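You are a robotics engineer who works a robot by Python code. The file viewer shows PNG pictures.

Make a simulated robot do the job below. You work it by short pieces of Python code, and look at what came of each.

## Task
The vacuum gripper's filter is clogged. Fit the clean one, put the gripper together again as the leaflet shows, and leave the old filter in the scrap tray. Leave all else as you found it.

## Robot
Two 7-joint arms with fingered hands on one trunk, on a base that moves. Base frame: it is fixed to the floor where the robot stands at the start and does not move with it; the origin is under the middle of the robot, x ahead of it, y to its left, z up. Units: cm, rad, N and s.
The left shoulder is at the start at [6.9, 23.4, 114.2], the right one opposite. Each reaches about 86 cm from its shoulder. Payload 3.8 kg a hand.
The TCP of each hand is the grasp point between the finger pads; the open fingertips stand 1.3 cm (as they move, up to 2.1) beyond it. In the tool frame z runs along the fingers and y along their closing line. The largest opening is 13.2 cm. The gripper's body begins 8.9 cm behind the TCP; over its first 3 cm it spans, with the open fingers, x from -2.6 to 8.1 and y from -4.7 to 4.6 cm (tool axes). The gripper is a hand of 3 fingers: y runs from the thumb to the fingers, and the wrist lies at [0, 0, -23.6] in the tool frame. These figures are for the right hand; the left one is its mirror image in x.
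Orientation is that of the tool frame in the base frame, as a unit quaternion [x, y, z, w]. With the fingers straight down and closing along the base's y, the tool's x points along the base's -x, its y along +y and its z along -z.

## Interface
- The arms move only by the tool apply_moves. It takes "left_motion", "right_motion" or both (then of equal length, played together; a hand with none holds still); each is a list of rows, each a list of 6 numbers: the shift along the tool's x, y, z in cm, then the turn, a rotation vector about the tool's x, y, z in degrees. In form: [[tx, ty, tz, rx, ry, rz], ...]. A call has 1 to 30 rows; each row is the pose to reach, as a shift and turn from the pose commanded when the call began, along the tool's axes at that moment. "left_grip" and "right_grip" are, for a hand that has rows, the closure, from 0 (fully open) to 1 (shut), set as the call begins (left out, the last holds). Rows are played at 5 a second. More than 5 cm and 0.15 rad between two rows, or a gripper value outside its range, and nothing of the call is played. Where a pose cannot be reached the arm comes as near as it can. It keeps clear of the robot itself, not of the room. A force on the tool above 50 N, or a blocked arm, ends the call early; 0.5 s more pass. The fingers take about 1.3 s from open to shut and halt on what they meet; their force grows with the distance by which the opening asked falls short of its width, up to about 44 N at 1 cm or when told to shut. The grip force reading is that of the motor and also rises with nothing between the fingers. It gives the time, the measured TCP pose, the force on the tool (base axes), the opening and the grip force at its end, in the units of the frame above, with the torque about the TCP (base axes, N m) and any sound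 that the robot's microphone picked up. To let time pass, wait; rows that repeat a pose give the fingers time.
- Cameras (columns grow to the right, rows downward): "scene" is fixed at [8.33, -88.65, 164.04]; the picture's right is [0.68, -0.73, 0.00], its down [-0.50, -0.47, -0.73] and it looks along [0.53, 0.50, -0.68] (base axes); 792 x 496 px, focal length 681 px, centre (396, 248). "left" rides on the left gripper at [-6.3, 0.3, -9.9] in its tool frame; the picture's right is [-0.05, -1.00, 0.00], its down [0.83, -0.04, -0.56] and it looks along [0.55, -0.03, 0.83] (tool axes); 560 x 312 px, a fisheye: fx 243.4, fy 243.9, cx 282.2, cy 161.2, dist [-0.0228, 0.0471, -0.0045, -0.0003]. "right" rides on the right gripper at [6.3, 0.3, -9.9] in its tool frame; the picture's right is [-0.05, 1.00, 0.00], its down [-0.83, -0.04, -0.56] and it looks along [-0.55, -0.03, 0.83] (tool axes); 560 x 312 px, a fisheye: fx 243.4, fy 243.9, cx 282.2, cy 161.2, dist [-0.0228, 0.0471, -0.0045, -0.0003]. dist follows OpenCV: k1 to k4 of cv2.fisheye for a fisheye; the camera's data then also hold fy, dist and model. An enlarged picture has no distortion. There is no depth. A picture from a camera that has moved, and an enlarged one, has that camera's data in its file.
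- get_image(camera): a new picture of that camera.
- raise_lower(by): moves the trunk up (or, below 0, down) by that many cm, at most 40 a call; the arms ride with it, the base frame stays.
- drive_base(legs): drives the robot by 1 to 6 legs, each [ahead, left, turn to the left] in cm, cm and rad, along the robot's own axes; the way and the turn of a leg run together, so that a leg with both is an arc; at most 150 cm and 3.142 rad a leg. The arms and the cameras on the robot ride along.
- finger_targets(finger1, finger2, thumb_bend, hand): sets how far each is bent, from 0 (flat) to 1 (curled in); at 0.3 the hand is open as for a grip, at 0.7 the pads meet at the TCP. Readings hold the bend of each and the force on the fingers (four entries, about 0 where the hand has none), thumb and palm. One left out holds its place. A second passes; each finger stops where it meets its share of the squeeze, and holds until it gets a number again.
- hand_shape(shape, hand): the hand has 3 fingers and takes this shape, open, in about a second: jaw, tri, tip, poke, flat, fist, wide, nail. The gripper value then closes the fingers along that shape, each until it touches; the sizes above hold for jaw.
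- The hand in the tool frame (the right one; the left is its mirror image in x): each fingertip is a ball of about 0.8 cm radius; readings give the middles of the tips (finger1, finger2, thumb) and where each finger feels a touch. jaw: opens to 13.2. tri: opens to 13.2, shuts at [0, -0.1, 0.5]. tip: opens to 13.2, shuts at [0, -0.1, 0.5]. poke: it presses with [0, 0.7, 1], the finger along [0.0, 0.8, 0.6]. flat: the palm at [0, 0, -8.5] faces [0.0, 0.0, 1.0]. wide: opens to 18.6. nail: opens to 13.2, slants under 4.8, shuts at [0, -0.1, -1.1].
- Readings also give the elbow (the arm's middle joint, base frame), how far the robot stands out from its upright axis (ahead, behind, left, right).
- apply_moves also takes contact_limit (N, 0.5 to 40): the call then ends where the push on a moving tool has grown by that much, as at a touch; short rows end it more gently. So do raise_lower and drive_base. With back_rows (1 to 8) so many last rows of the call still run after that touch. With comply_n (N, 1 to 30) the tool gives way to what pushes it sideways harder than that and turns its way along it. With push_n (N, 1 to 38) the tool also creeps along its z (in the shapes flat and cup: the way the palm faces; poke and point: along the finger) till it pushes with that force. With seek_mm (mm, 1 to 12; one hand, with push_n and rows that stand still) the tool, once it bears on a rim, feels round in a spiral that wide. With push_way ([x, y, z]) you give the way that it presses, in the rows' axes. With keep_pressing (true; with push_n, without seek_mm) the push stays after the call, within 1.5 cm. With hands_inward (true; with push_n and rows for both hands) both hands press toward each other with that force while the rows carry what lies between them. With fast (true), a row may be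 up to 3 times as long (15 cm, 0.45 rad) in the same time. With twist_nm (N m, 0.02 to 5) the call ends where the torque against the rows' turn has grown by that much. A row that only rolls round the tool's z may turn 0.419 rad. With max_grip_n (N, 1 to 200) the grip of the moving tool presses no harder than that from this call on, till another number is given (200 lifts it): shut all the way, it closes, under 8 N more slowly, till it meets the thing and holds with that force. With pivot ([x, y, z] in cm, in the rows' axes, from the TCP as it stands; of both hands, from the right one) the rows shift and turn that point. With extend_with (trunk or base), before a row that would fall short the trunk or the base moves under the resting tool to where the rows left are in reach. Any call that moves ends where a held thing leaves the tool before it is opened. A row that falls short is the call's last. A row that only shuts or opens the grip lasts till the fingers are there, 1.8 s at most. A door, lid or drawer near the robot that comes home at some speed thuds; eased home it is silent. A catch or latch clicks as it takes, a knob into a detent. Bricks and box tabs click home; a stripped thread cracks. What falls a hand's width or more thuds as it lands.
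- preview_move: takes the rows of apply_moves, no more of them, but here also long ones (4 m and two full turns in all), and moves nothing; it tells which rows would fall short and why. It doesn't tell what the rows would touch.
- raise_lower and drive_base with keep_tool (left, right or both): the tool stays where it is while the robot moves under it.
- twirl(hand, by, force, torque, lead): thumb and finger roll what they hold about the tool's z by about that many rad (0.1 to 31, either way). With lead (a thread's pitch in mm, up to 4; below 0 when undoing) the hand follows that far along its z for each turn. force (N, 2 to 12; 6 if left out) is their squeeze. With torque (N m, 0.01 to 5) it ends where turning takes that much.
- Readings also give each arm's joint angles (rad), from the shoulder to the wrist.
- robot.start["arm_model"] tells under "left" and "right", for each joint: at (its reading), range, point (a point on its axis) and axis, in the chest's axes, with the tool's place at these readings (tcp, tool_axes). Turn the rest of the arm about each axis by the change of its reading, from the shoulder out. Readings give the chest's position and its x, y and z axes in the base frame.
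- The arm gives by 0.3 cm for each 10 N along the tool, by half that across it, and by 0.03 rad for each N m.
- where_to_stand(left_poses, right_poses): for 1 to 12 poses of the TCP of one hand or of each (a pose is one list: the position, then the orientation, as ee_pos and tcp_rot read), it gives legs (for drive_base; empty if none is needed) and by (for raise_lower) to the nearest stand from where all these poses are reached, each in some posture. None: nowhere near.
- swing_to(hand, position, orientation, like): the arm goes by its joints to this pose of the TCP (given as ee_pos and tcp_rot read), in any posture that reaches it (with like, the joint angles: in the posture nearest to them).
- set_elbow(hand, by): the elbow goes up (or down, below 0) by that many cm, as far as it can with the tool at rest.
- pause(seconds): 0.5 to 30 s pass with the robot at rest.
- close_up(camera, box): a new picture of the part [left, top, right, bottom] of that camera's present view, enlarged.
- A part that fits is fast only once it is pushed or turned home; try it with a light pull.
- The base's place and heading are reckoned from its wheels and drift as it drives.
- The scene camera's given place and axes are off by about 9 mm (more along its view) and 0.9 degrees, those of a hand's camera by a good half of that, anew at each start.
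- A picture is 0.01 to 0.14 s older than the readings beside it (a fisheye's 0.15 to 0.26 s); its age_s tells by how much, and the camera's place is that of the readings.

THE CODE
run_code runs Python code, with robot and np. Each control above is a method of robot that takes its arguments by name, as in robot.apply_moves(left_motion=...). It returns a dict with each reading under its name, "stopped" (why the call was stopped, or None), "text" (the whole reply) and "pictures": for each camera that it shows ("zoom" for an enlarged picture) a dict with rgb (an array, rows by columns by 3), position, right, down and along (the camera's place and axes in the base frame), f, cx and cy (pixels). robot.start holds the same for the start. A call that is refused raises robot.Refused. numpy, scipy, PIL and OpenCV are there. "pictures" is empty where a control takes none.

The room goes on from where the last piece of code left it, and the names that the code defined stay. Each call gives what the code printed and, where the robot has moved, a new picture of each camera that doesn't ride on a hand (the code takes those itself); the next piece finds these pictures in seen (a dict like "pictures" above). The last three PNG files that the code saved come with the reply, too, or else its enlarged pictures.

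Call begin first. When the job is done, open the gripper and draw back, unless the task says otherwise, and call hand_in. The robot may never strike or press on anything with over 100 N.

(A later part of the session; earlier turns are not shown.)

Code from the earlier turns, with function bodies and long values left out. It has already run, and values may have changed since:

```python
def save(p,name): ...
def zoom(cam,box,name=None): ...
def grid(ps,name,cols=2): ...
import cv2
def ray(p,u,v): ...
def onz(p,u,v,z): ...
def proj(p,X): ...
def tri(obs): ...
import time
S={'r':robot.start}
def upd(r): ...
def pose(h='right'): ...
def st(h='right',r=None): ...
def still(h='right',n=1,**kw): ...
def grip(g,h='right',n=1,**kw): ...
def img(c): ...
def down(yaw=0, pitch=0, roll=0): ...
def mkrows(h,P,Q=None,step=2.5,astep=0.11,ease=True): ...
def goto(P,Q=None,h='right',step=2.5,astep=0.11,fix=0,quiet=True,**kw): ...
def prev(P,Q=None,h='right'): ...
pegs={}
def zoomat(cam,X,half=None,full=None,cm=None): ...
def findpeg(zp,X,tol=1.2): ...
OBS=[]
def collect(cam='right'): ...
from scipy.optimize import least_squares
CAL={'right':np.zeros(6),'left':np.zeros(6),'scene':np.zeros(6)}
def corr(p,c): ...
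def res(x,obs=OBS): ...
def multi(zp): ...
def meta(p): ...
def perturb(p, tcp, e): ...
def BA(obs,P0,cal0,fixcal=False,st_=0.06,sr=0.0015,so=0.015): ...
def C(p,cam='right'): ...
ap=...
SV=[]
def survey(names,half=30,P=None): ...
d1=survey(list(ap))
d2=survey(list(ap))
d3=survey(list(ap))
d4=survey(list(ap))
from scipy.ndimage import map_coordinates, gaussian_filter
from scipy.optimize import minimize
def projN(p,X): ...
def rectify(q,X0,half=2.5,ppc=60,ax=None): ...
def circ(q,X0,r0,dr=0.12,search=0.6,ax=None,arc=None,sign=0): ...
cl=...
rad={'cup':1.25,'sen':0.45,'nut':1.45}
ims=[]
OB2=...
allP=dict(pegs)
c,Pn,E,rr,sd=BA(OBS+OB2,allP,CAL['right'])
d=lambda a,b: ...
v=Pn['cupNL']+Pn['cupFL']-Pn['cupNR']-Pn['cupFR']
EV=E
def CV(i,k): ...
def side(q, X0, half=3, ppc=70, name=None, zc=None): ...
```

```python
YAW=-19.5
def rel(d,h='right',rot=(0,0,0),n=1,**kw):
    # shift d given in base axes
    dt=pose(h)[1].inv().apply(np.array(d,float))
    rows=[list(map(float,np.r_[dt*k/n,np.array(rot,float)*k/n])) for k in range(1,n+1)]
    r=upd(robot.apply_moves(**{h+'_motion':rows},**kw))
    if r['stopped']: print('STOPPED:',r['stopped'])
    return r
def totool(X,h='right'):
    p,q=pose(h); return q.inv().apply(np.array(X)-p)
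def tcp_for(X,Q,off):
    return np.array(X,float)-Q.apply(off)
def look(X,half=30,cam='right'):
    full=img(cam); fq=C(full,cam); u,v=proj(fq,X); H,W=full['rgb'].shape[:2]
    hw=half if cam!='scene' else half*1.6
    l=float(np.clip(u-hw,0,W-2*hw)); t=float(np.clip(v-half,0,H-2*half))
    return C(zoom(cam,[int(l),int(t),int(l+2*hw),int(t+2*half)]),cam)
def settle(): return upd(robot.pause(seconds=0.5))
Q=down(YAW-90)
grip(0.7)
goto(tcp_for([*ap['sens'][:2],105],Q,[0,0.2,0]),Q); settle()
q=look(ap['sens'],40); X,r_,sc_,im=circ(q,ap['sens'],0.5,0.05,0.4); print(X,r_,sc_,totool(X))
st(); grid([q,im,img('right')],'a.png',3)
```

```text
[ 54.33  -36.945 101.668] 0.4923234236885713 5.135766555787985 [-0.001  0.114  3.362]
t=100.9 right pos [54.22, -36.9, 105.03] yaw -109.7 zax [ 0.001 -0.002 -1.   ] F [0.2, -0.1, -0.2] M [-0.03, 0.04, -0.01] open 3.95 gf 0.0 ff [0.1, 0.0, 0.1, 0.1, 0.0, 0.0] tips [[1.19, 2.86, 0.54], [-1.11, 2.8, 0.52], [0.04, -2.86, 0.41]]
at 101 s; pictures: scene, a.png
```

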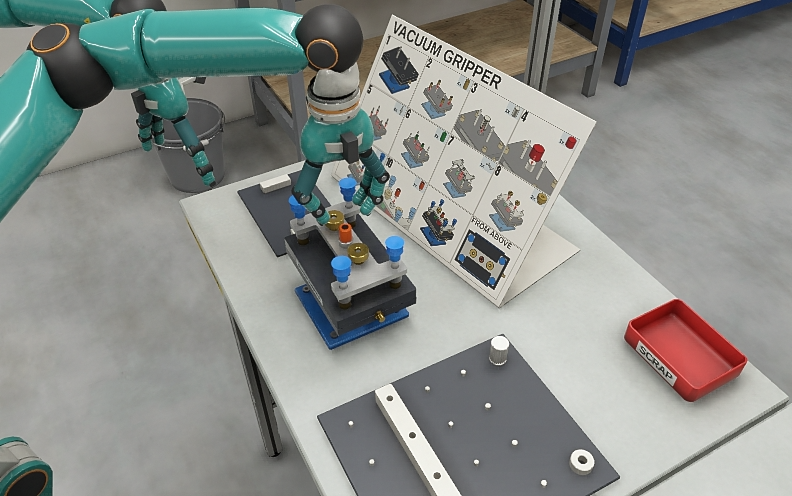

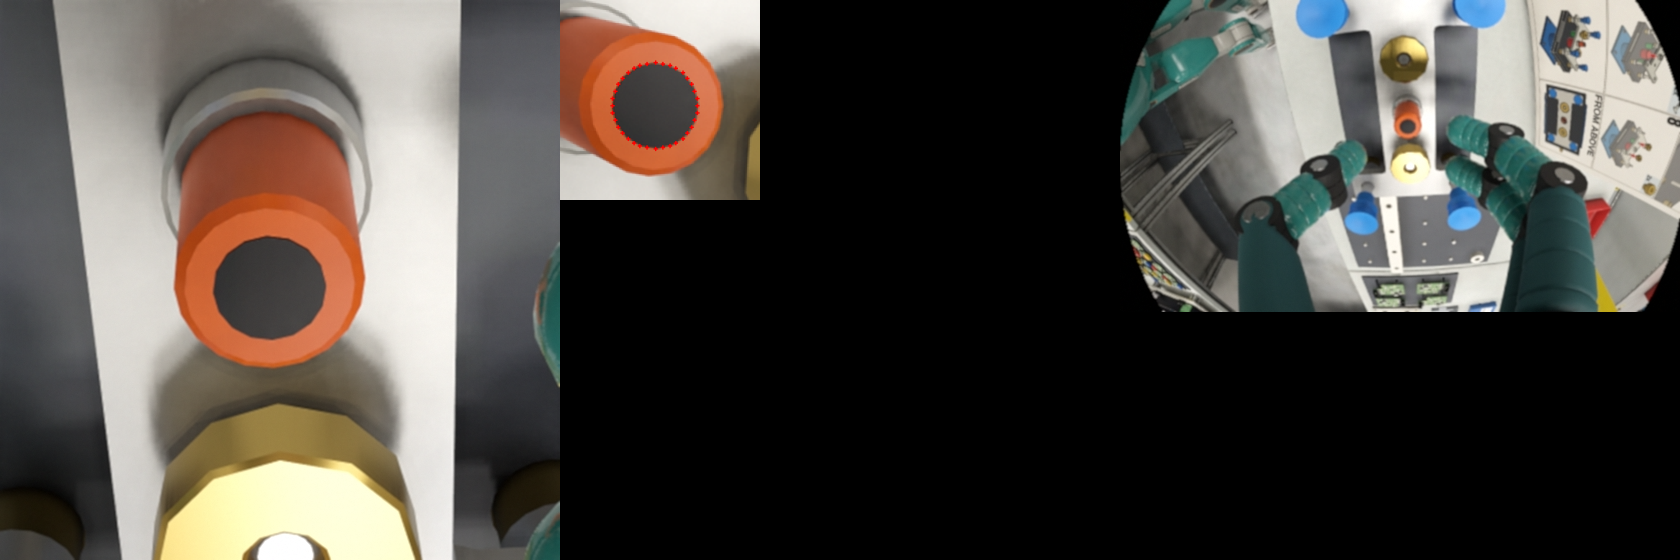

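```python
def relt(dt,h='right',rot=(0,0,0),n=1,**kw):
    rows=[list(map(float,np.r_[np.array(dt,float)*k/n,np.array(rot,float)*k/n])) for k in range(1,n+1)]
    r=upd(robot.apply_moves(**{h+'_motion':rows},**kw))
    if r['stopped']: print('STOPPED:',r['stopped'])
    return r
t=totool(X)-np.array([0,0.2,-0.45]); print(t)
relt(t,n=5,contact_limit=4); settle()
q=look(ap['sens'],40); X,r_,sc_,im=circ(q,ap['sens'],0.5,0.05,0.4); print(X,r_,sc_,totool(X)); st()
grip(1.0,max_grip_n=10); settle(); st()
q2=look(ap['sens'],60); X,r_,sc_,im=circ(q2,ap['sens'],0.5,0.05,0.4); print(X,r_,sc_,totool(X))
print(S['r']['text'])
grid([q,q2,zoomat('scene',ap['sens'],42)],'a.png',3)
```

```text
[-0.001 -0.086  3.812]
[ 54.331 -37.036 101.668] 0.4977175420301627 5.216792494729753 [-0.029  0.087 -0.318]
t=103.3 right pos [54.26, -36.98, 101.35] yaw -109.7 zax [ 0.001 -0.002 -1.   ] F [-0.2, 0.2, 0.0] M [-0.03, 0.02, 0.0] open 3.95 gf 0.1 ff [0.0, 0.0, 0.0, 0.0, 0.0, 0.0] tips [[1.19, 2.86, 0.54], [-1.11, 2.8, 0.52], [0.04, -2.86, 0.41]]  
t=105.8 right pos [54.31, -37.0, 101.32] yaw -109.7 zax [ 0.001 -0.002 -1.   ] F [0.9, -0.8, 0.1] M [-0.01, -0.02, -0.02] open 1.11 gf 6.9 ff [2.9, 2.0, 0.0, 0.1, 3.6, 0.1] tips [[1.17, 1.09, 0.56], [-1.21, 0.95, 0.52], [0.02, -1.49, 0.31]]  
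[ 54.345 -37.024 101.668] 0.4947507129824815 4.837313420757795 [-0.011  0.042 -0.348]
time: 105.8
left_ee_pos: [50.55, -3.52, 98.77]
left_tcp_rot: [0.0, 1.0, 0.0, -0.001]
left_ft_force: [0.7, -0.2, -0.3]
left_mean force: [-0.09, -0.12, -0.16]
left_moment: [0.0, 0.0, -0.02]
left_opening: 13.22
left_grip_force: 0.1
left_shape: jaw
left_bend: [0.3, 0.3, 0.3]
left_finger forces: [0.1, 0.0, 0.0, 0.1, 0.0, 0.0]
left_fingertips: [[-1.17, 7.36, 0.49], [1.18, 7.35, 0.5], [0.02, -7.45, 0.43]]
left_joint angles: [2.047, 0.55, -1.311, 1.354, -1.396, 1.62, -0.316]
left_elbow: [38.71, 23.6, 120.63]
right_ee_pos: [54.31, -37.0, 101.32]
right_tcp_rot: [0.818, 0.576, 0.0, 0.001]
right_ft_force: [0.9, -0.8, 0.1]
right_mean force: [1.23, -0.75, -0.14]
right_moment: [-0.01, -0.02, -0.02]
right_opening: 1.11
right_grip_force: 6.9
right_shape: tip
right_bend: [0.68, 0.7, 0.65]
right_finger forces: [2.9, 2.0, 0.0, 0.1, 3.6, 0.1]
right_fingertips: [[1.17, 1.09, 0.56], [-1.21, 0.95, 0.52], [0.02, -1.49, 0.31]]
right_touch: [[0.6, 0.75, 0.5], [-0.59, 0.51, 0.48], [0.15, -0.69, 0.33]]
right_joint angles: [2.257, 0.07, 1.908, 1.438, 1.333, 1.623, 2.461]
right_elbow: [36.37, -13.25, 122.84]
trunk travel left (down, up): [-42.9, 5.2]
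robot x, y, heading: [0.16, 0.09, -0.002]
stands out: [60.0, 28.0, 31.4, 42.0]
chest position: [2.14, -0.05, 113.02]
chest axes: [[0.9421, 0.0, -0.3354], [0.0, 1.0, 0.0001], [0.3354, -0.0001, 0.9421]]
at 106 s; pictures: scene
```

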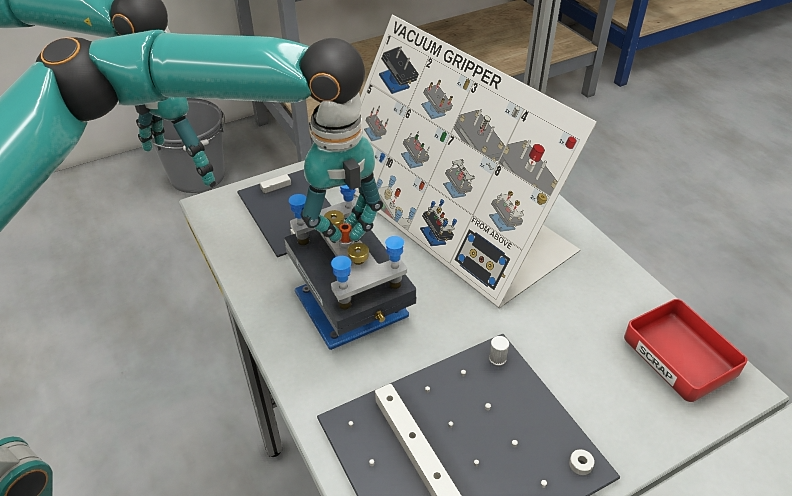

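```python
def mf(h='right'):
    r=S['r']; return np.array(r.get(h+'_mean force',r[h+'_ft_force']))
def brief(h='right'):
    r=S['r']; print('pos',r[h+'_ee_pos'],'F',mf(h),'M',r[h+'_moment'],'open',r[h+'_opening'],'ff',r[h+'_finger forces'],r['stopped'] or '',[l for l in r['text'].split('\n') if 'sound' in l or 'heard' in l])
def stepz(dz,h='right',**kw):
    dt=pose(h)[1].inv().apply([0,0,dz]); row=list(map(float,np.r_[dt,0,0,0]))
    r=upd(robot.apply_moves(**{h+'_motion':[row]*4},**kw)); brief(h); return r
for i in range(4):
    r=stepz(0.2,contact_limit=12)
    if r['stopped']: break
q2=look(ap['sens'],50); grid([q2,zoomat('scene',ap['sens'],42)],'a.png',2)
```

```text
pos [54.3, -37.01, 101.39] F [ 1.04 -1.22 -2.03] M [0.01, -0.03, 0.03] open 0.93 ff [4.8, 3.4, 0.0, 0.0, 6.7, 0.1]  []
pos [54.29, -37.09, 101.75] F [-0.15 -0.21 -2.27] M [0.0, 0.02, 0.01] open 0.78 ff [4.9, 2.9, 0.1, 0.0, 6.2, 0.0]  ['heard: pop']
pos [54.24, -36.94, 101.96] F [ 0.93 -0.73 -0.42] M [0.0, 0.01, -0.02] open 0.76 ff [5.2, 3.5, 0.1, 0.0, 6.0, 0.0]  []
pos [54.27, -37.02, 102.04] F [ 0.34 -0.67 -0.29] M [-0.01, 0.0, -0.02] open 0.76 ff [5.2, 3.3, 0.0, 0.0, 6.1, 0.1]  []
at 110 s; pictures: scene, a.png
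```

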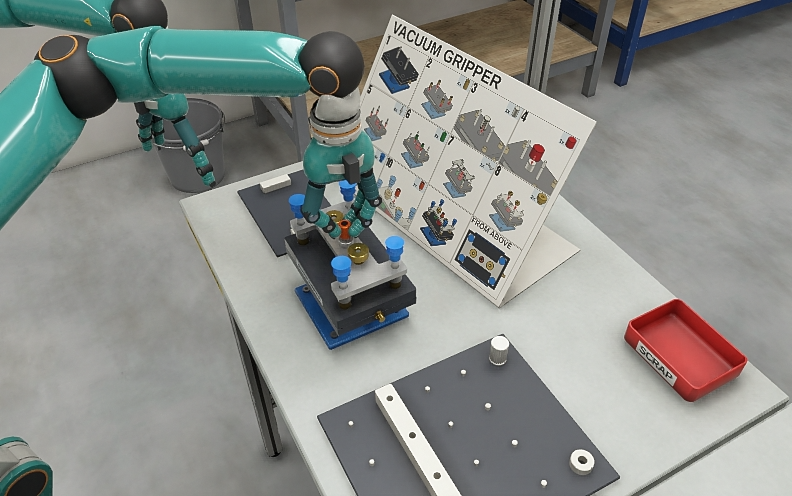

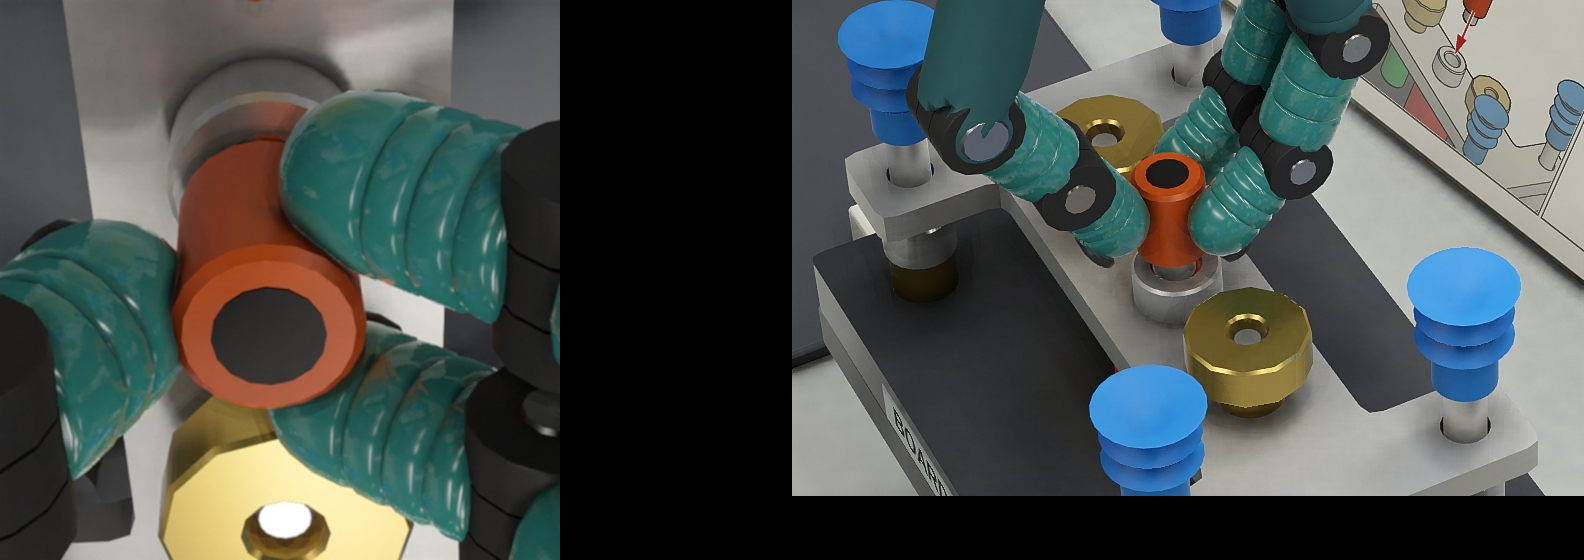

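```python
rel([0,0,1.5],n=3,contact_limit=6); rel([0,0,3],n=3); settle(); brief()
SO=[];ims=[]
full=img('scene')
for k,X in list(pegs.items())+[(k,ap[k]) for k in ap if k[:3]=='cup']:
    u,v=proj(full,X)
    if not(20<u<770 and 10<v<490): continue
    zp=zoomat('scene',X,42,full)
    if k in pegs:
        uv=findpeg(zp,X,2.0)
        if uv is None: continue
    else:
        Xc,r_,sc_,im=circ(zp,X,1.25,0.05,1.4); print(k,Xc,r_,sc_); ims.append(im); uv=proj(zp,Xc)
        if sc_<3.0: continue
    SO.append((k,meta(zp),uv,X))
def f(c): return np.concatenate([(proj(corr(m,c),X)-uv)/m['f']*85/0.04 for k,m,uv,X in SO]+[c/np.array([.9,.9,1.5,.015,.015,.015])])
s=least_squares(f,np.zeros(6),loss='soft_l1'); print(s.x[:3],np.degrees(s.x[3:]))
for o,e in zip(SO,s.fun[:-6].reshape(-1,2)*0.04): print(o[0],e)
CAL['scene']=s.x
grid(ims,'b.png',4)
p,q_=pose(); qs=look(p,42,'scene'); qh=look(p,50); grid([qh,qs],'a.png')
```

```text
pos [54.03, -36.86, 106.54] F [ 0.14  0.05 -0.08] M [0.0, 0.0, 0.01] open 0.83 ff [5.9, 2.6, 0.0, 0.0, 6.5, 0.1]  []
cupNL [ 54.096 -29.642 102.889] 1.2688927268843275 1.4648434271104098
cupFL [ 60.768 -33.018 102.874] 1.2966758560052916 2.317767665535718
cupFR [ 55.7   -44.272 102.864] 1.2 1.9495828272310485
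cupNR [ 49.343 -40.894 102.869] 1.3 4.358437913299238
[-0.685  0.086  1.635] [-0.783  0.661  0.836]
B0 [0.005 0.003]
B1 [0.002 0.   ]
B2 [-0.001 -0.005]
C0 [0.004 0.013]
C1 [0.001 0.011]
C2 [-0.001  0.007]
A0 [ 0.006 -0.018]
A1 [ 0.003 -0.014]
cupNR [-0.023  0.002]
at 113 s; pictures: scene, b.png, a.png
```

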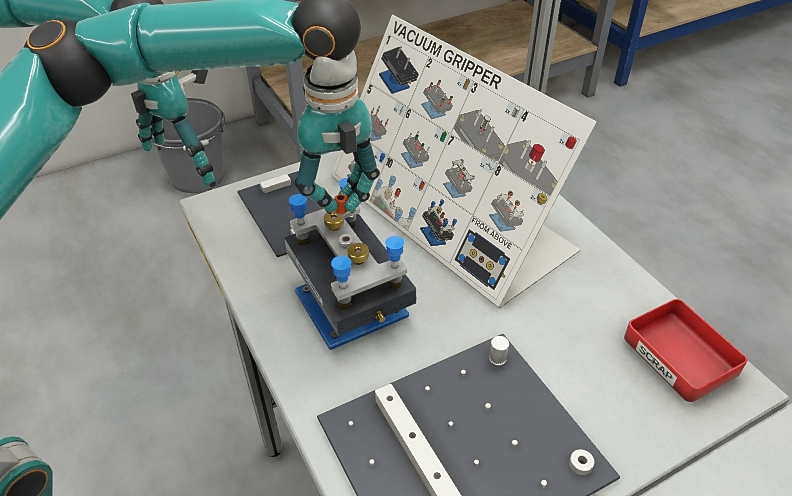

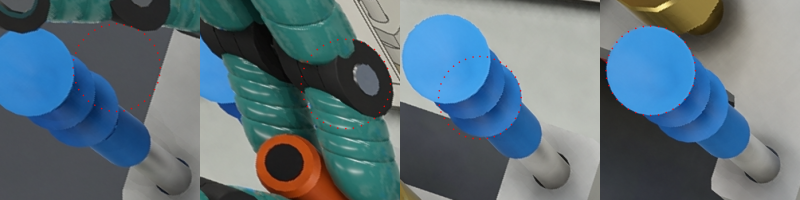

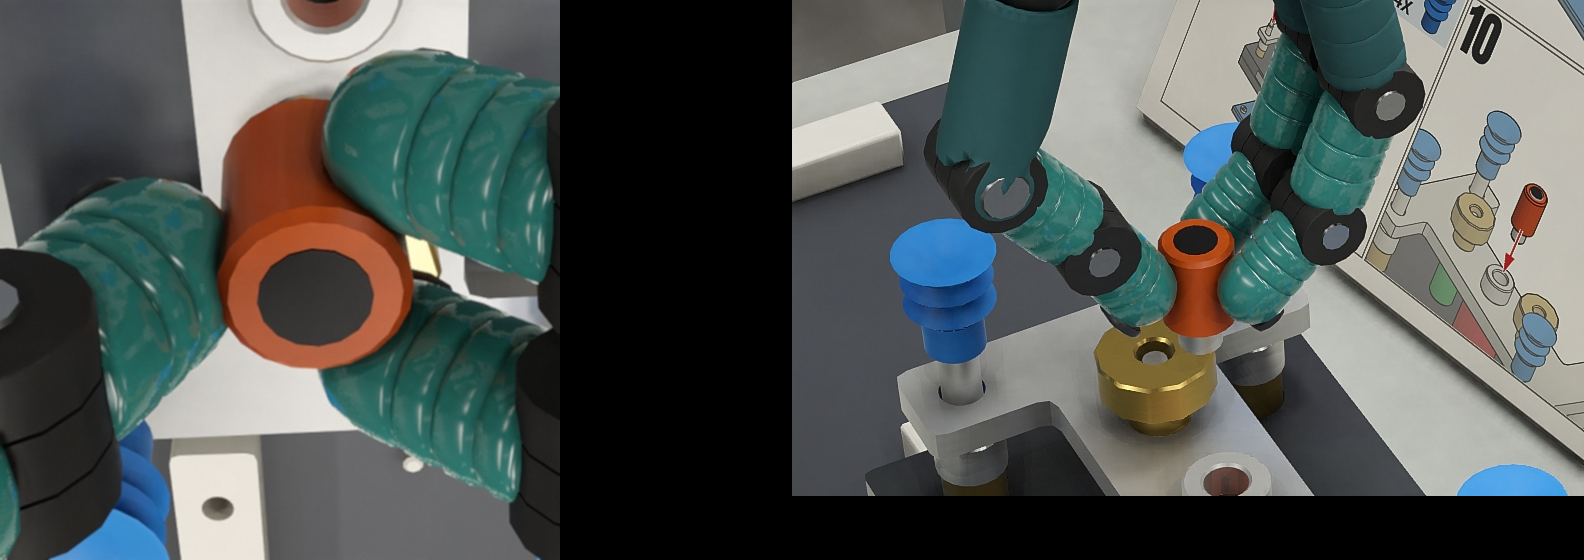

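```python
SO=[o for o in SO if o[0] in pegs];ims=[]
for k in ('cupNL','cupFR','cupNR'):
    zp=zoomat('scene',ap[k],42); q=C(zp,'scene')
    Xc,r_,sc_,im=circ(q,ap[k],1.25,0.05,0.4); print(k,Xc-ap[k],r_,sc_); ims.append(im); SO.append((k,meta(zp),proj(q,Xc),ap[k]))
s=least_squares(f,CAL['scene'],loss='soft_l1'); print(s.x[:3],np.degrees(s.x[3:]))
print((s.fun[:-6].reshape(-1,2)*0.04).T)
CAL['scene']=s.x
def unit(v): v=np.array(v,float); return v/np.linalg.norm(v)
def basis(ax):
    ax=unit(ax); a=unit(np.cross(ax,[1,0,0])); return a,np.cross(ax,a)
def drawmodel(q,top,ax,prof,im=None,col=(0,255,0)):
    # prof: list of (depth under the top, radius); ax points up
    im=(q['rgb'].copy() if im is None else im); a,b=basis(ax); th=np.linspace(0,2*np.pi,40,endpoint=False)
    for dz,r_ in prof:
        P=np.array(top)-unit(ax)*dz+r_*(np.cos(th)[:,None]*a+np.sin(th)[:,None]*b)
        for u,v in projN(q,P): cv2.circle(im,(int(round(u)),int(round(v))),1,col,-1)
    return im
qs=look(p,42,'scene'); qh=look(p,50)
def up(im,box,k=3):
    return cv2.resize(im[box[1]:box[3],box[0]:box[2]],None,fx=k,fy=k,interpolation=cv2.INTER_CUBIC)
Xt,e=tri([(qh,316,297),(qs,1195-792,239)]); print(Xt,e,totool(Xt))
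sp=[(0,0.5),(0.12,0.85),(2.27,0.85),(3.1,0.45)]
a=drawmodel(qh,Xt,[0,0,1],sp); b=drawmodel(qs,Xt,[0,0,1],sp)
u,v=proj(qs,Xt).astype(int)
grid([a,up(b,(u-90,v-50,u+90,v+136))],'a.png')
```

```text
cupNL [-0.032 -0.08   0.   ] 1.2389268002554905 3.623128400397045
cupFR [0.012 0.017 0.   ] 1.2379934058708253 3.8949378127758547
cupNR [ 0.016 -0.014  0.   ] 1.2411012729955142 4.586714986094224
[-0.549  0.295  1.562] [-0.642  0.573  0.854]
[[ 0.01   0.003 -0.004  0.01   0.004 -0.     0.008 -0.001 -0.01  -0.    -0.023]
 [ 0.01  -0.001 -0.012  0.023  0.014  0.004 -0.019 -0.023 -0.015  0.02   0.002]]
[ 54.252 -36.865 106.831] [0.061, 0.061] [ 0.07   0.211 -0.291]
at 113 s; pictures: a.png
```

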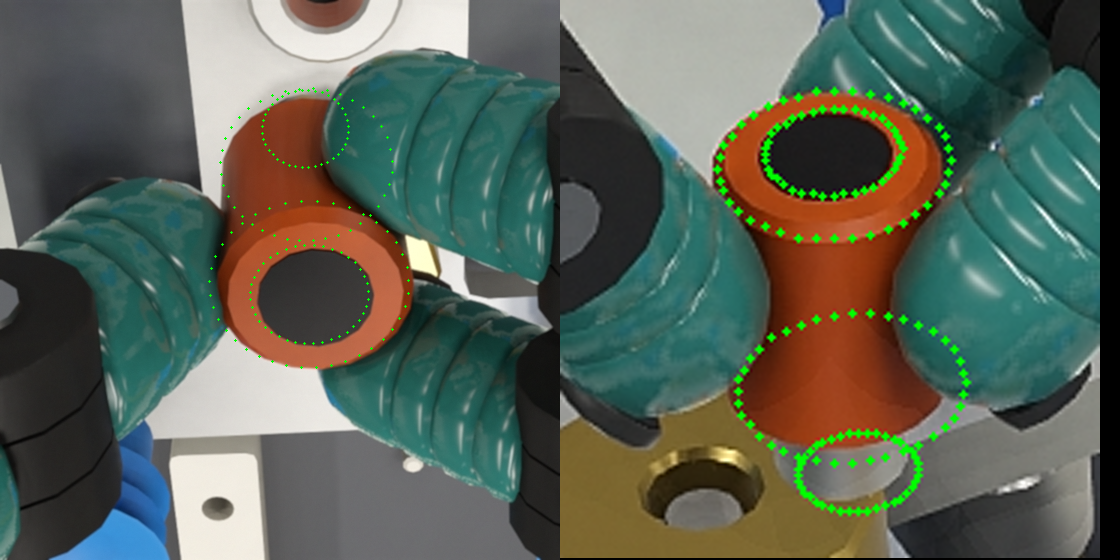

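```python
goto([52,-37,113])
goto([48,0,112],h='left'); goto([36,24,112],h='left')
scq=C(img('scene'),'scene')
for uv in [(180,201),(247,342),(322,495)]: print('edge',onz(scq,*uv,86.5))
print('leg',onz(scq,273,453,0))
ring=onz(scq,581,459,87.9); print('ring',ring)
for uv in [(275,181),(238,192),(303,169),(278,257)]: print('mat2',onz(scq,*uv,87))
qd=lambda y:list(down(y).as_quat())
print(robot.where_to_stand(right_poses=[[54.5,-76.5,92]+qd(-19),[60.3,-59.6,92]+qd(-19),[60.3,-31.7,107]+qd(-19),[62,-13,92]+qd(-109),[54,-37,107]+qd(-109)])['text'])
print(S['r']['stands out'])
grid([img('left'),img('right')],'a.png')
```

```text
edge [51.406  1.91  86.5  ]
edge [ 39.328 -31.297  86.5  ]
edge [ 30.698 -55.72   86.5  ]
leg [55.132 -1.523  0.   ]
ring [ 54.133 -76.168  87.9  ]
mat2 [65.775 -6.739 87.   ]
mat2 [59.387 -4.249 87.   ]
mat2 [71.514 -7.869 87.   ]
mat2 [ 53.294 -21.941  87.   ]
legs: [[15.0, -15.0, 0.0]]
by: 0.0
[57.7, 28.0, 55.6, 42.1]
at 118 s; pictures: scene, a.png
```

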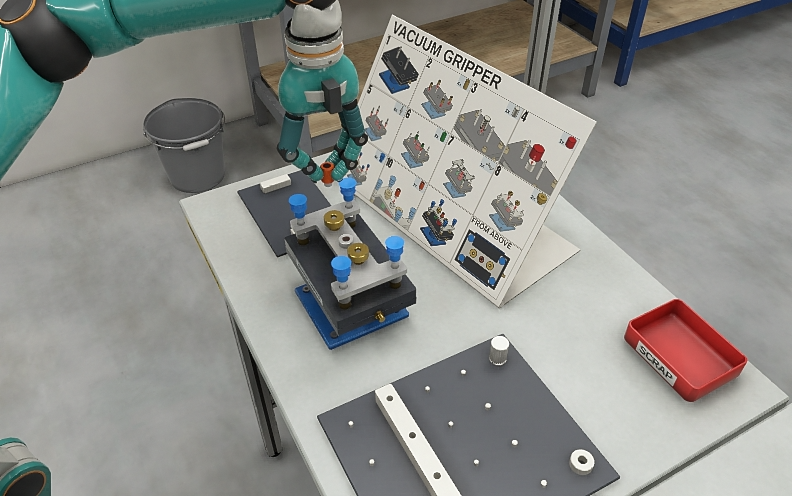

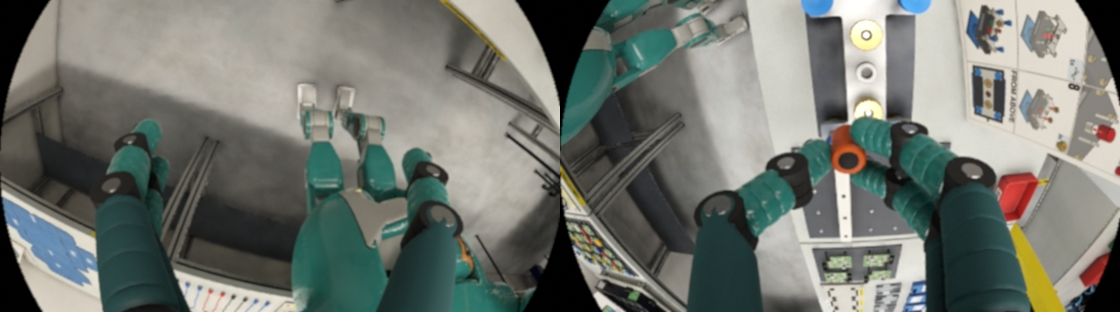

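```python
r=upd(robot.drive_base(legs=[[7,-15,0]])); print(r['stopped'],r['robot x, y, heading'],r['chest position']); st()
goto([52,-62,112],down(-60)); goto([50,-68,97],down(YAW)); settle(); st()
q=C(zoom('right',[130,10,430,310])); im=q['rgb'].copy()
for k,X in pegs.items(): cv2.circle(im,tuple(proj(q,X).astype(int).tolist()),3,(255,0,0),1)
grid([im,img('right')],'a.png')
```

```text
None [7.0, -14.96, -0.002] [8.39, -14.96, 114.37]
t=120.2 right pos [58.79, -52.14, 113.01] yaw -109.8 zax [ 0.001 -0.002 -1.   ] F [-0.1, 0.1, -0.4] M [-0.04, -0.04, 0.0] open 0.81 gf 7.2 ff [6.1, 2.6, 0.0, 0.0, 6.9, 0.0] tips [[1.16, 1.0, 0.42], [-1.13, 0.93, 0.47], [-0.02, -1.35, 0.34]]  
t=124.8 right pos [49.98, -68.0, 97.05] yaw -19.2 zax [-0.    -0.002 -1.   ] F [0.5, -1.1, -0.3] M [-0.04, 0.0, -0.02] open 0.8 gf 7.1 ff [6.0, 3.0, 0.0, 0.0, 6.6, 0.0] tips [[1.16, 1.0, 0.42], [-1.13, 0.93, 0.47], [-0.02, -1.35, 0.34]]
at 125 s; pictures: scene, a.png
```

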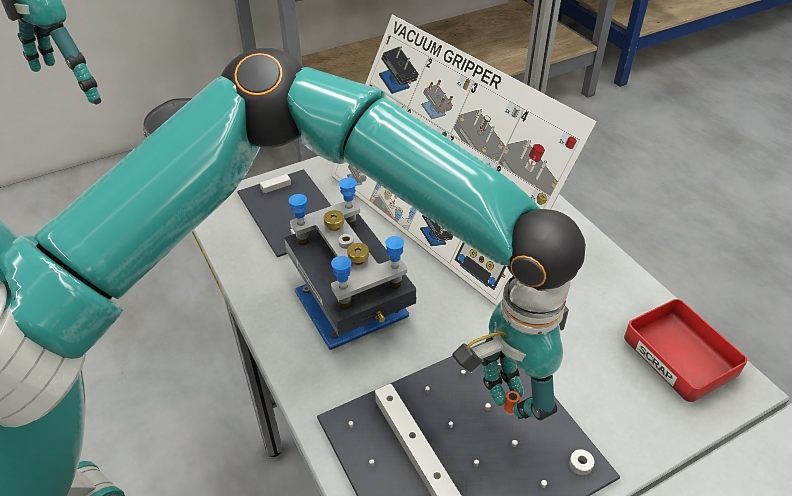

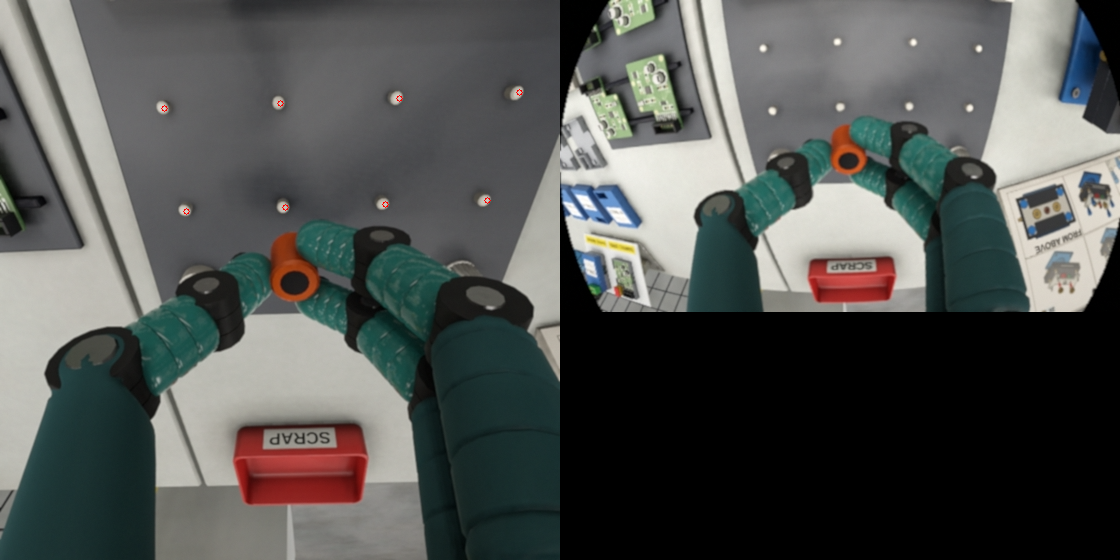

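```python
ims=[]
for k in ('B0','B1','B2','B3','C0','C1','C2','C3'):
    q=look(pegs[k],26); ims.append(side(q,pegs[k],1,120))
grid(ims,'b.png',4)
goto([54.1,-76.2,95],down(YAW)); settle()
qh=look(ring,45); qs=look(ring+[0,0,2],42,'scene')
X,r_,sc_,im=circ(qh,ring,0.6,0.2,0.6); print(X,r_,sc_)
X2,r2,sc2,im2=circ(qs,ring,0.6,0.2,0.6); print(X2,r2,sc2)
print(tri([(qh,*proj(qh,X)),(qs,*proj(qs,X2))]))
grid([qh,qs,im,im2],'a.png')
```

```text
[ 54.038 -76.43   87.9  ] 0.5458394113484007 5.19403059215351
[ 54.134 -76.361  87.9  ] 0.5500943631369186 5.702673494545826
(array([ 53.951, -76.396,  88.182]), [0.013, 0.013])
at 127 s; pictures: scene, b.png, a.png
```

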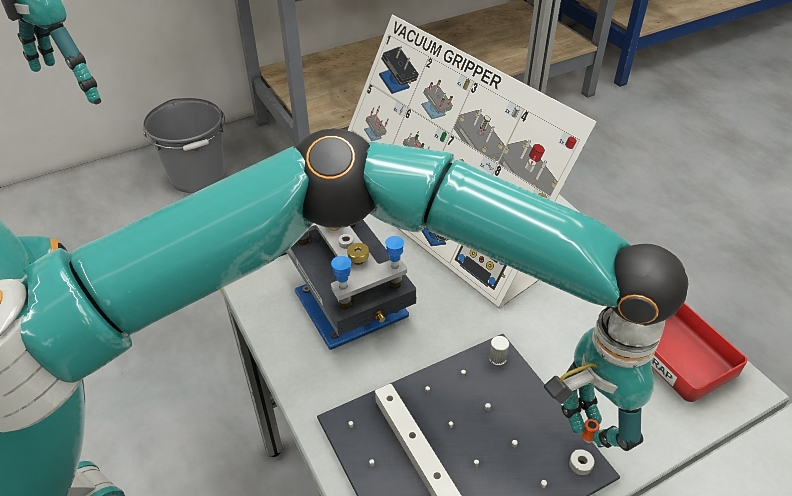

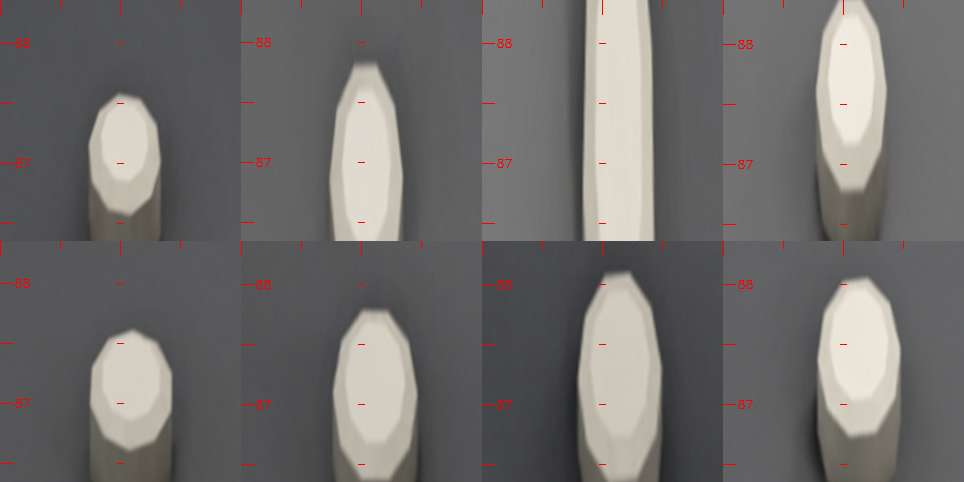

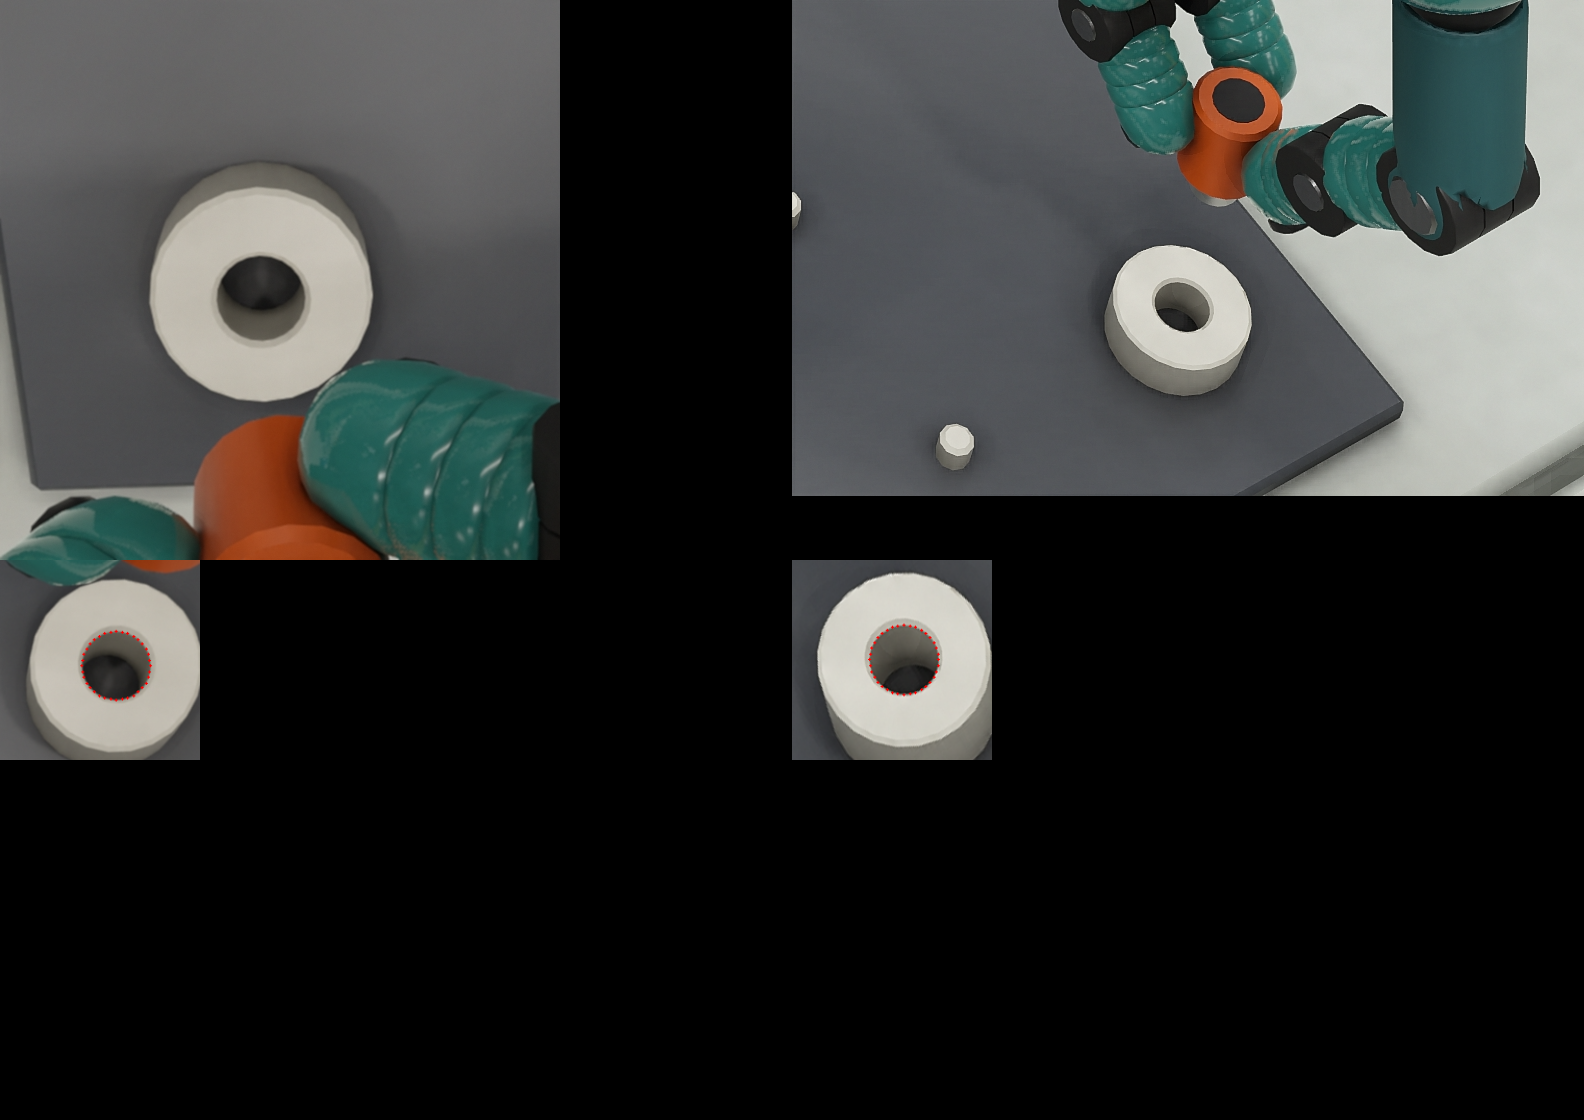

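```python
def modelpts(q,top,ax,model):
    ax=unit(ax); a,b=basis(ax); P=[];T=[];W=[]
    th=np.linspace(0,2*np.pi,48,endpoint=False); 
    for m in model:
        if m[0]=='sil':
            _,d0,d1,r_=m[:4]; w=m[4] if len(m)>4 else 1
            v=q['position']-top; v=v-ax*(v@ax); D=np.linalg.norm(v); v/=D; s_=np.cross(ax,v); ca=r_/D; sa=np.sqrt(1-ca*ca)
            ds=np.linspace(d0,d1,14)
            for sg in (1,-1):
                P.append(top-ds[:,None]*ax+r_*(ca*v+sg*sa*s_)); T.append(np.tile(ax,(14,1))); W.append(np.full(14,w))
        else:
            kind,dz,r_=m[:3]; w=m[3] if len(m)>3 else 1
            v=q['position']-top; v=unit(v-ax*(v@ax)); s_=np.cross(ax,v)
            t={'full':th,'near':np.linspace(-1.35,1.35,24),'far':np.pi+np.linspace(-1.5,1.5,24)}[kind]
            P.append(top-dz*ax+r_*(np.cos(t)[:,None]*v+np.sin(t)[:,None]*s_)); T.append(-np.sin(t)[:,None]*v+np.cos(t)[:,None]*s_); W.append(np.full(len(t),w))
    P=np.vstack(P);T=np.vstack(T); uv=projN(q,P); tt=projN(q,P+0.01*T)-uv; tt/=np.linalg.norm(tt,axis=1,keepdims=True)
    return uv,np.c_[-tt[:,1],tt[:,0]],np.concatenate(W)
def grads(q,sig):
    L=cv2.cvtColor(q['rgb'],cv2.COLOR_RGB2LAB).astype(np.float32)
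    G=cv2.GaussianBlur(L,(0,0),sig); gx=np.gradient(G,axis=1)*sig; gy=np.gradient(G,axis=0)*sig
    # mask the teal fingers
    teal=((L[...,1]<120)&(L[...,2]>118)&(L[...,2]<140)).astype(np.uint8)
    teal=cv2.morphologyEx(teal,cv2.MORPH_OPEN,np.ones((5,5),np.uint8)); teal=cv2.dilate(teal,np.ones((5,5),np.uint8))
    return gx,gy,teal
def escore(G,uv,n,w):
    gx,gy,teal=G; mx=uv[:,0].astype(np.float32)[None];my=uv[:,1].astype(np.float32)[None]
    a=cv2.remap(gx,mx,my,cv2.INTER_LINEAR)[0]; b=cv2.remap(gy,mx,my,cv2.INTER_LINEAR)[0]; t=cv2.remap(teal,mx,my,cv2.INTER_NEAREST)[0]
    m=np.sqrt(np.linalg.norm(a*n[:,:1]+b*n[:,1:],axis=1)); m=np.where(t>0,1.2,m)
    return (m*w).sum()/w.sum()
def fitrev(qs_,top0,ax0,model,free=(1,1,1,1,1),spread=0.15,tspread=0.06,starts=6,shift2=True):
    # first view is the reference; the others get a free image shift
    free=np.array(free,bool); a,b=basis(ax0); nv=len(qs_)
    def unpack(x):
        y=np.zeros(5); y[free]=x[:free.sum()]
        return np.array(top0)+y[:3],unit(unit(ax0)+(y[3]*a+y[4]*b)/2),x[free.sum():].reshape(-1,2)
    def sc(x,Gs):
        top,ax,sh=unpack(x); t=0
        for i,(q,G) in enumerate(zip(qs_,Gs)):
            tp=top if (i==0 or not shift2) else top+sh[i-1,0]*q['right']+sh[i-1,1]*q['down']
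            t+=escore(G,*modelpts(q,tp,ax,model))
        return -t/nv
    ppc=[q['f']/np.linalg.norm(np.array(top0)-q['position']) for q in qs_]
    n=free.sum()+(2*(nv-1) if shift2 else 0); rg=np.random.default_rng(1); best=None
    G1=[grads(q,max(1.5,0.05*s_)) for q,s_ in zip(qs_,ppc)]; G2=[grads(q,max(1.0,0.016*s_)) for q,s_ in zip(qs_,ppc)]
    cand=[np.zeros(n)]+[rg.normal(0,spread,n) for i in range(400)]
    cand=sorted(cand,key=lambda x:sc(x,G1))[:starts]
    for x in cand:
        for Gs,h in ((G1,0.08),(G2,0.025)):
            s=minimize(sc,x,args=(Gs,),method='Nelder-Mead',options=dict(initial_simplex=np.vstack([x,x+h*np.eye(n)]),xatol=2e-3,fatol=1e-3,maxfev=500)); x=s.x
        if best is None or s.fun<best.fun: best=s
    top,ax,sh=unpack(best.x); ims=[]
    for i,q in enumerate(qs_):
        tp=top if (i==0 or not shift2) else top+sh[i-1,0]*q['right']+sh[i-1,1]*q['down']
        uv,_,_=modelpts(q,tp,ax,model); c=(uv.max(0)+uv.min(0))/2; hs=(uv.max(0)-uv.min(0)).max()*0.7; k=200/hs
        M=np.array([[k,0,200-k*c[0]],[0,k,200-k*c[1]]]); im=cv2.warpAffine(q['rgb'],M,(400,400),flags=cv2.INTER_CUBIC)
        for u,v in uv*k+M[:,2]: cv2.circle(im,(int(round(u)),int(round(v))),1,(0,255,0),-1)
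        ims.append(im)
    return top,ax,-best.fun,sh,ims
MS=[('full',0,0.495),('far',0.14,0.85),('sil',0.2,2.2,0.85),('near',2.25,0.85,2)]
# check the model on the upright sensor seen earlier
t0=time.time(); ims=[]
for i in (0,1,2):
    top,ax,sc_,sh,im=fitrev([CV(i,'sens')],ap['sens'],[0,0,1],MS); print(top-ap['sens'],np.degrees(ax[:2]),sc_); ims+=im
p,q_=pose(); top0=p+q_.apply([0.05,0.2,-0.3])
qh=look(top0-[0,0,1],42)
top,ax,sc_,sh,im=fitrev([qh],top0,[0,0,1],MS); print(totool(top),np.degrees(q_.inv().apply(ax)[:2]),sc_); ims+=im
top,ax,sc_,sh,im=fitrev([qh,qs],top,ax,MS); print(totool(top),np.degrees(q_.inv().apply(ax)[:2]),sc_,sh); ims+=im
print(time.time()-t0); grid(ims,'a.png',3)
```

```text
[ 0.106 -0.042 -0.201] [-1.306  0.524] 5.043287348695547
[ 0.285 -0.112 -0.188] [-3.236  1.076] 4.763453285844865
[-0.005 -0.01   0.04 ] [1.454 2.341] 4.440914691893216
[-0.077  0.118 -0.147] [1.693 2.386] 4.217810101025254
[-0.086  0.116 -0.131] [1.705 2.241] 3.729192405988957 [[-0.095 -0.164]]
16.158982038497925
at 127 s; pictures: a.png
```

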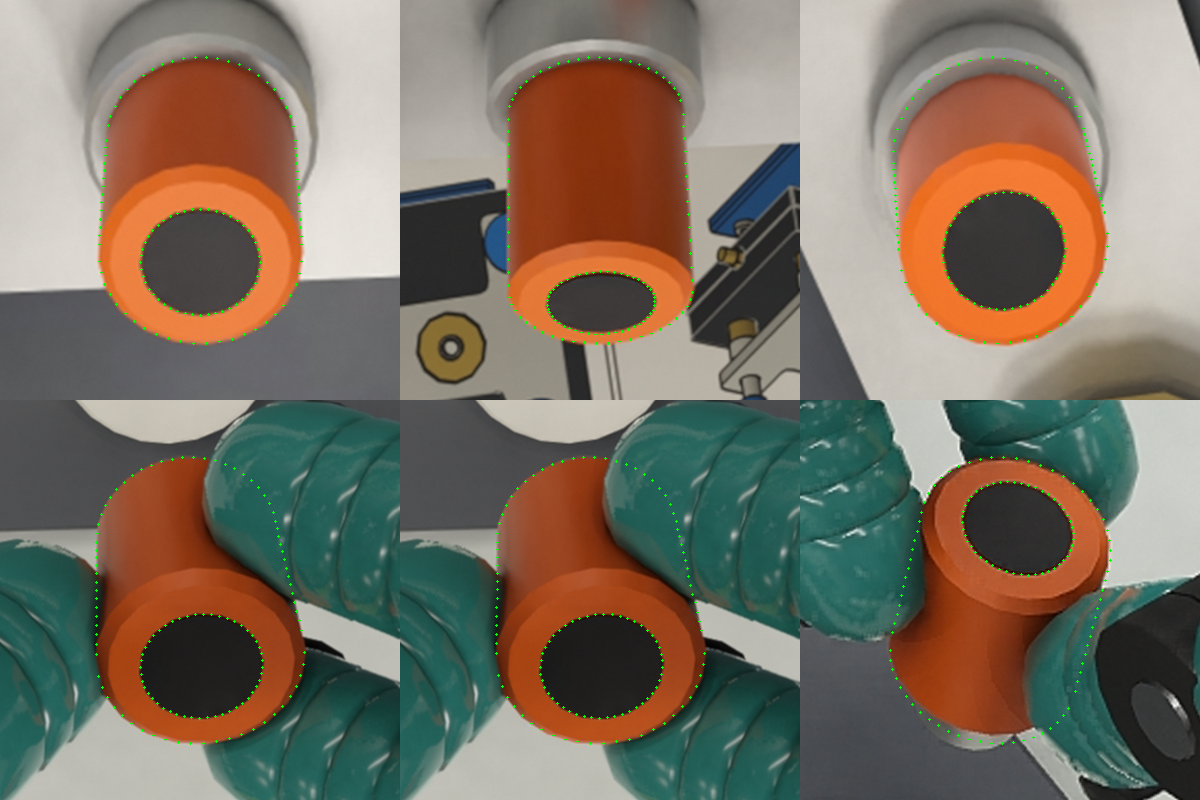

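```python
MS=[('full',0,0.493),('far',0.14,0.835),('sil',0.2,2.15,0.835),('near',2.2,0.835,2)]
def held(model,tool0,free=(1,1,0,1,1),half=45,mid=1.0,**kw):
    p,q_=pose(); top0=p+q_.apply(tool0)
    qh=look(top0-[0,0,mid],half)
    top,ax,sc_,sh,im=fitrev([qh],top0,q_.apply([0,0,-1]),model,free=free,**kw)
    tt=totool(top); at=q_.inv().apply(ax)
    print('held top',tt,'tilt',np.degrees(at[:2]).round(1),'score %.2f'%sc_)
    return tt,at,im[0]
tt,at,im1=held(MS,[0,0.12,-0.3]); tip=tt-3.0*at; print('tip',tip)
ring=np.array([54.02,-76.42,88.0])
qh=look(ring,40); X,r_,sc_,im=circ(qh,ring,1.4,0.1,0.3,sign=-1); print(X,r_,sc_,totool(X))
d=totool(X)-tip; print(d)
relt(d-[0,0,0.5],n=4,contact_limit=3); settle(); brief()
qh=look(ring,50); qs=look(ring+[0,0,1],42,'scene'); grid([qh,qs,im1,im],'a.png')
```

```text
held top [ 0.028  0.114 -0.3  ] tilt [1.4 2.1] score 4.11
tip [-0.046  0.003  2.697]
[ 54.012 -76.411  88.   ] 1.3739742280704443 5.151818974051137 [ 0.024 -0.174  6.891]
[ 0.07  -0.176  4.194]
pos [54.1, -76.48, 91.18] F [-0.45  0.3  -0.08] M [-0.02, -0.02, 0.01] open 0.76 ff [6.1, 2.9, 0.0, 0.1, 6.6, 0.0]  []
at 129 s; pictures: scene, a.png
```

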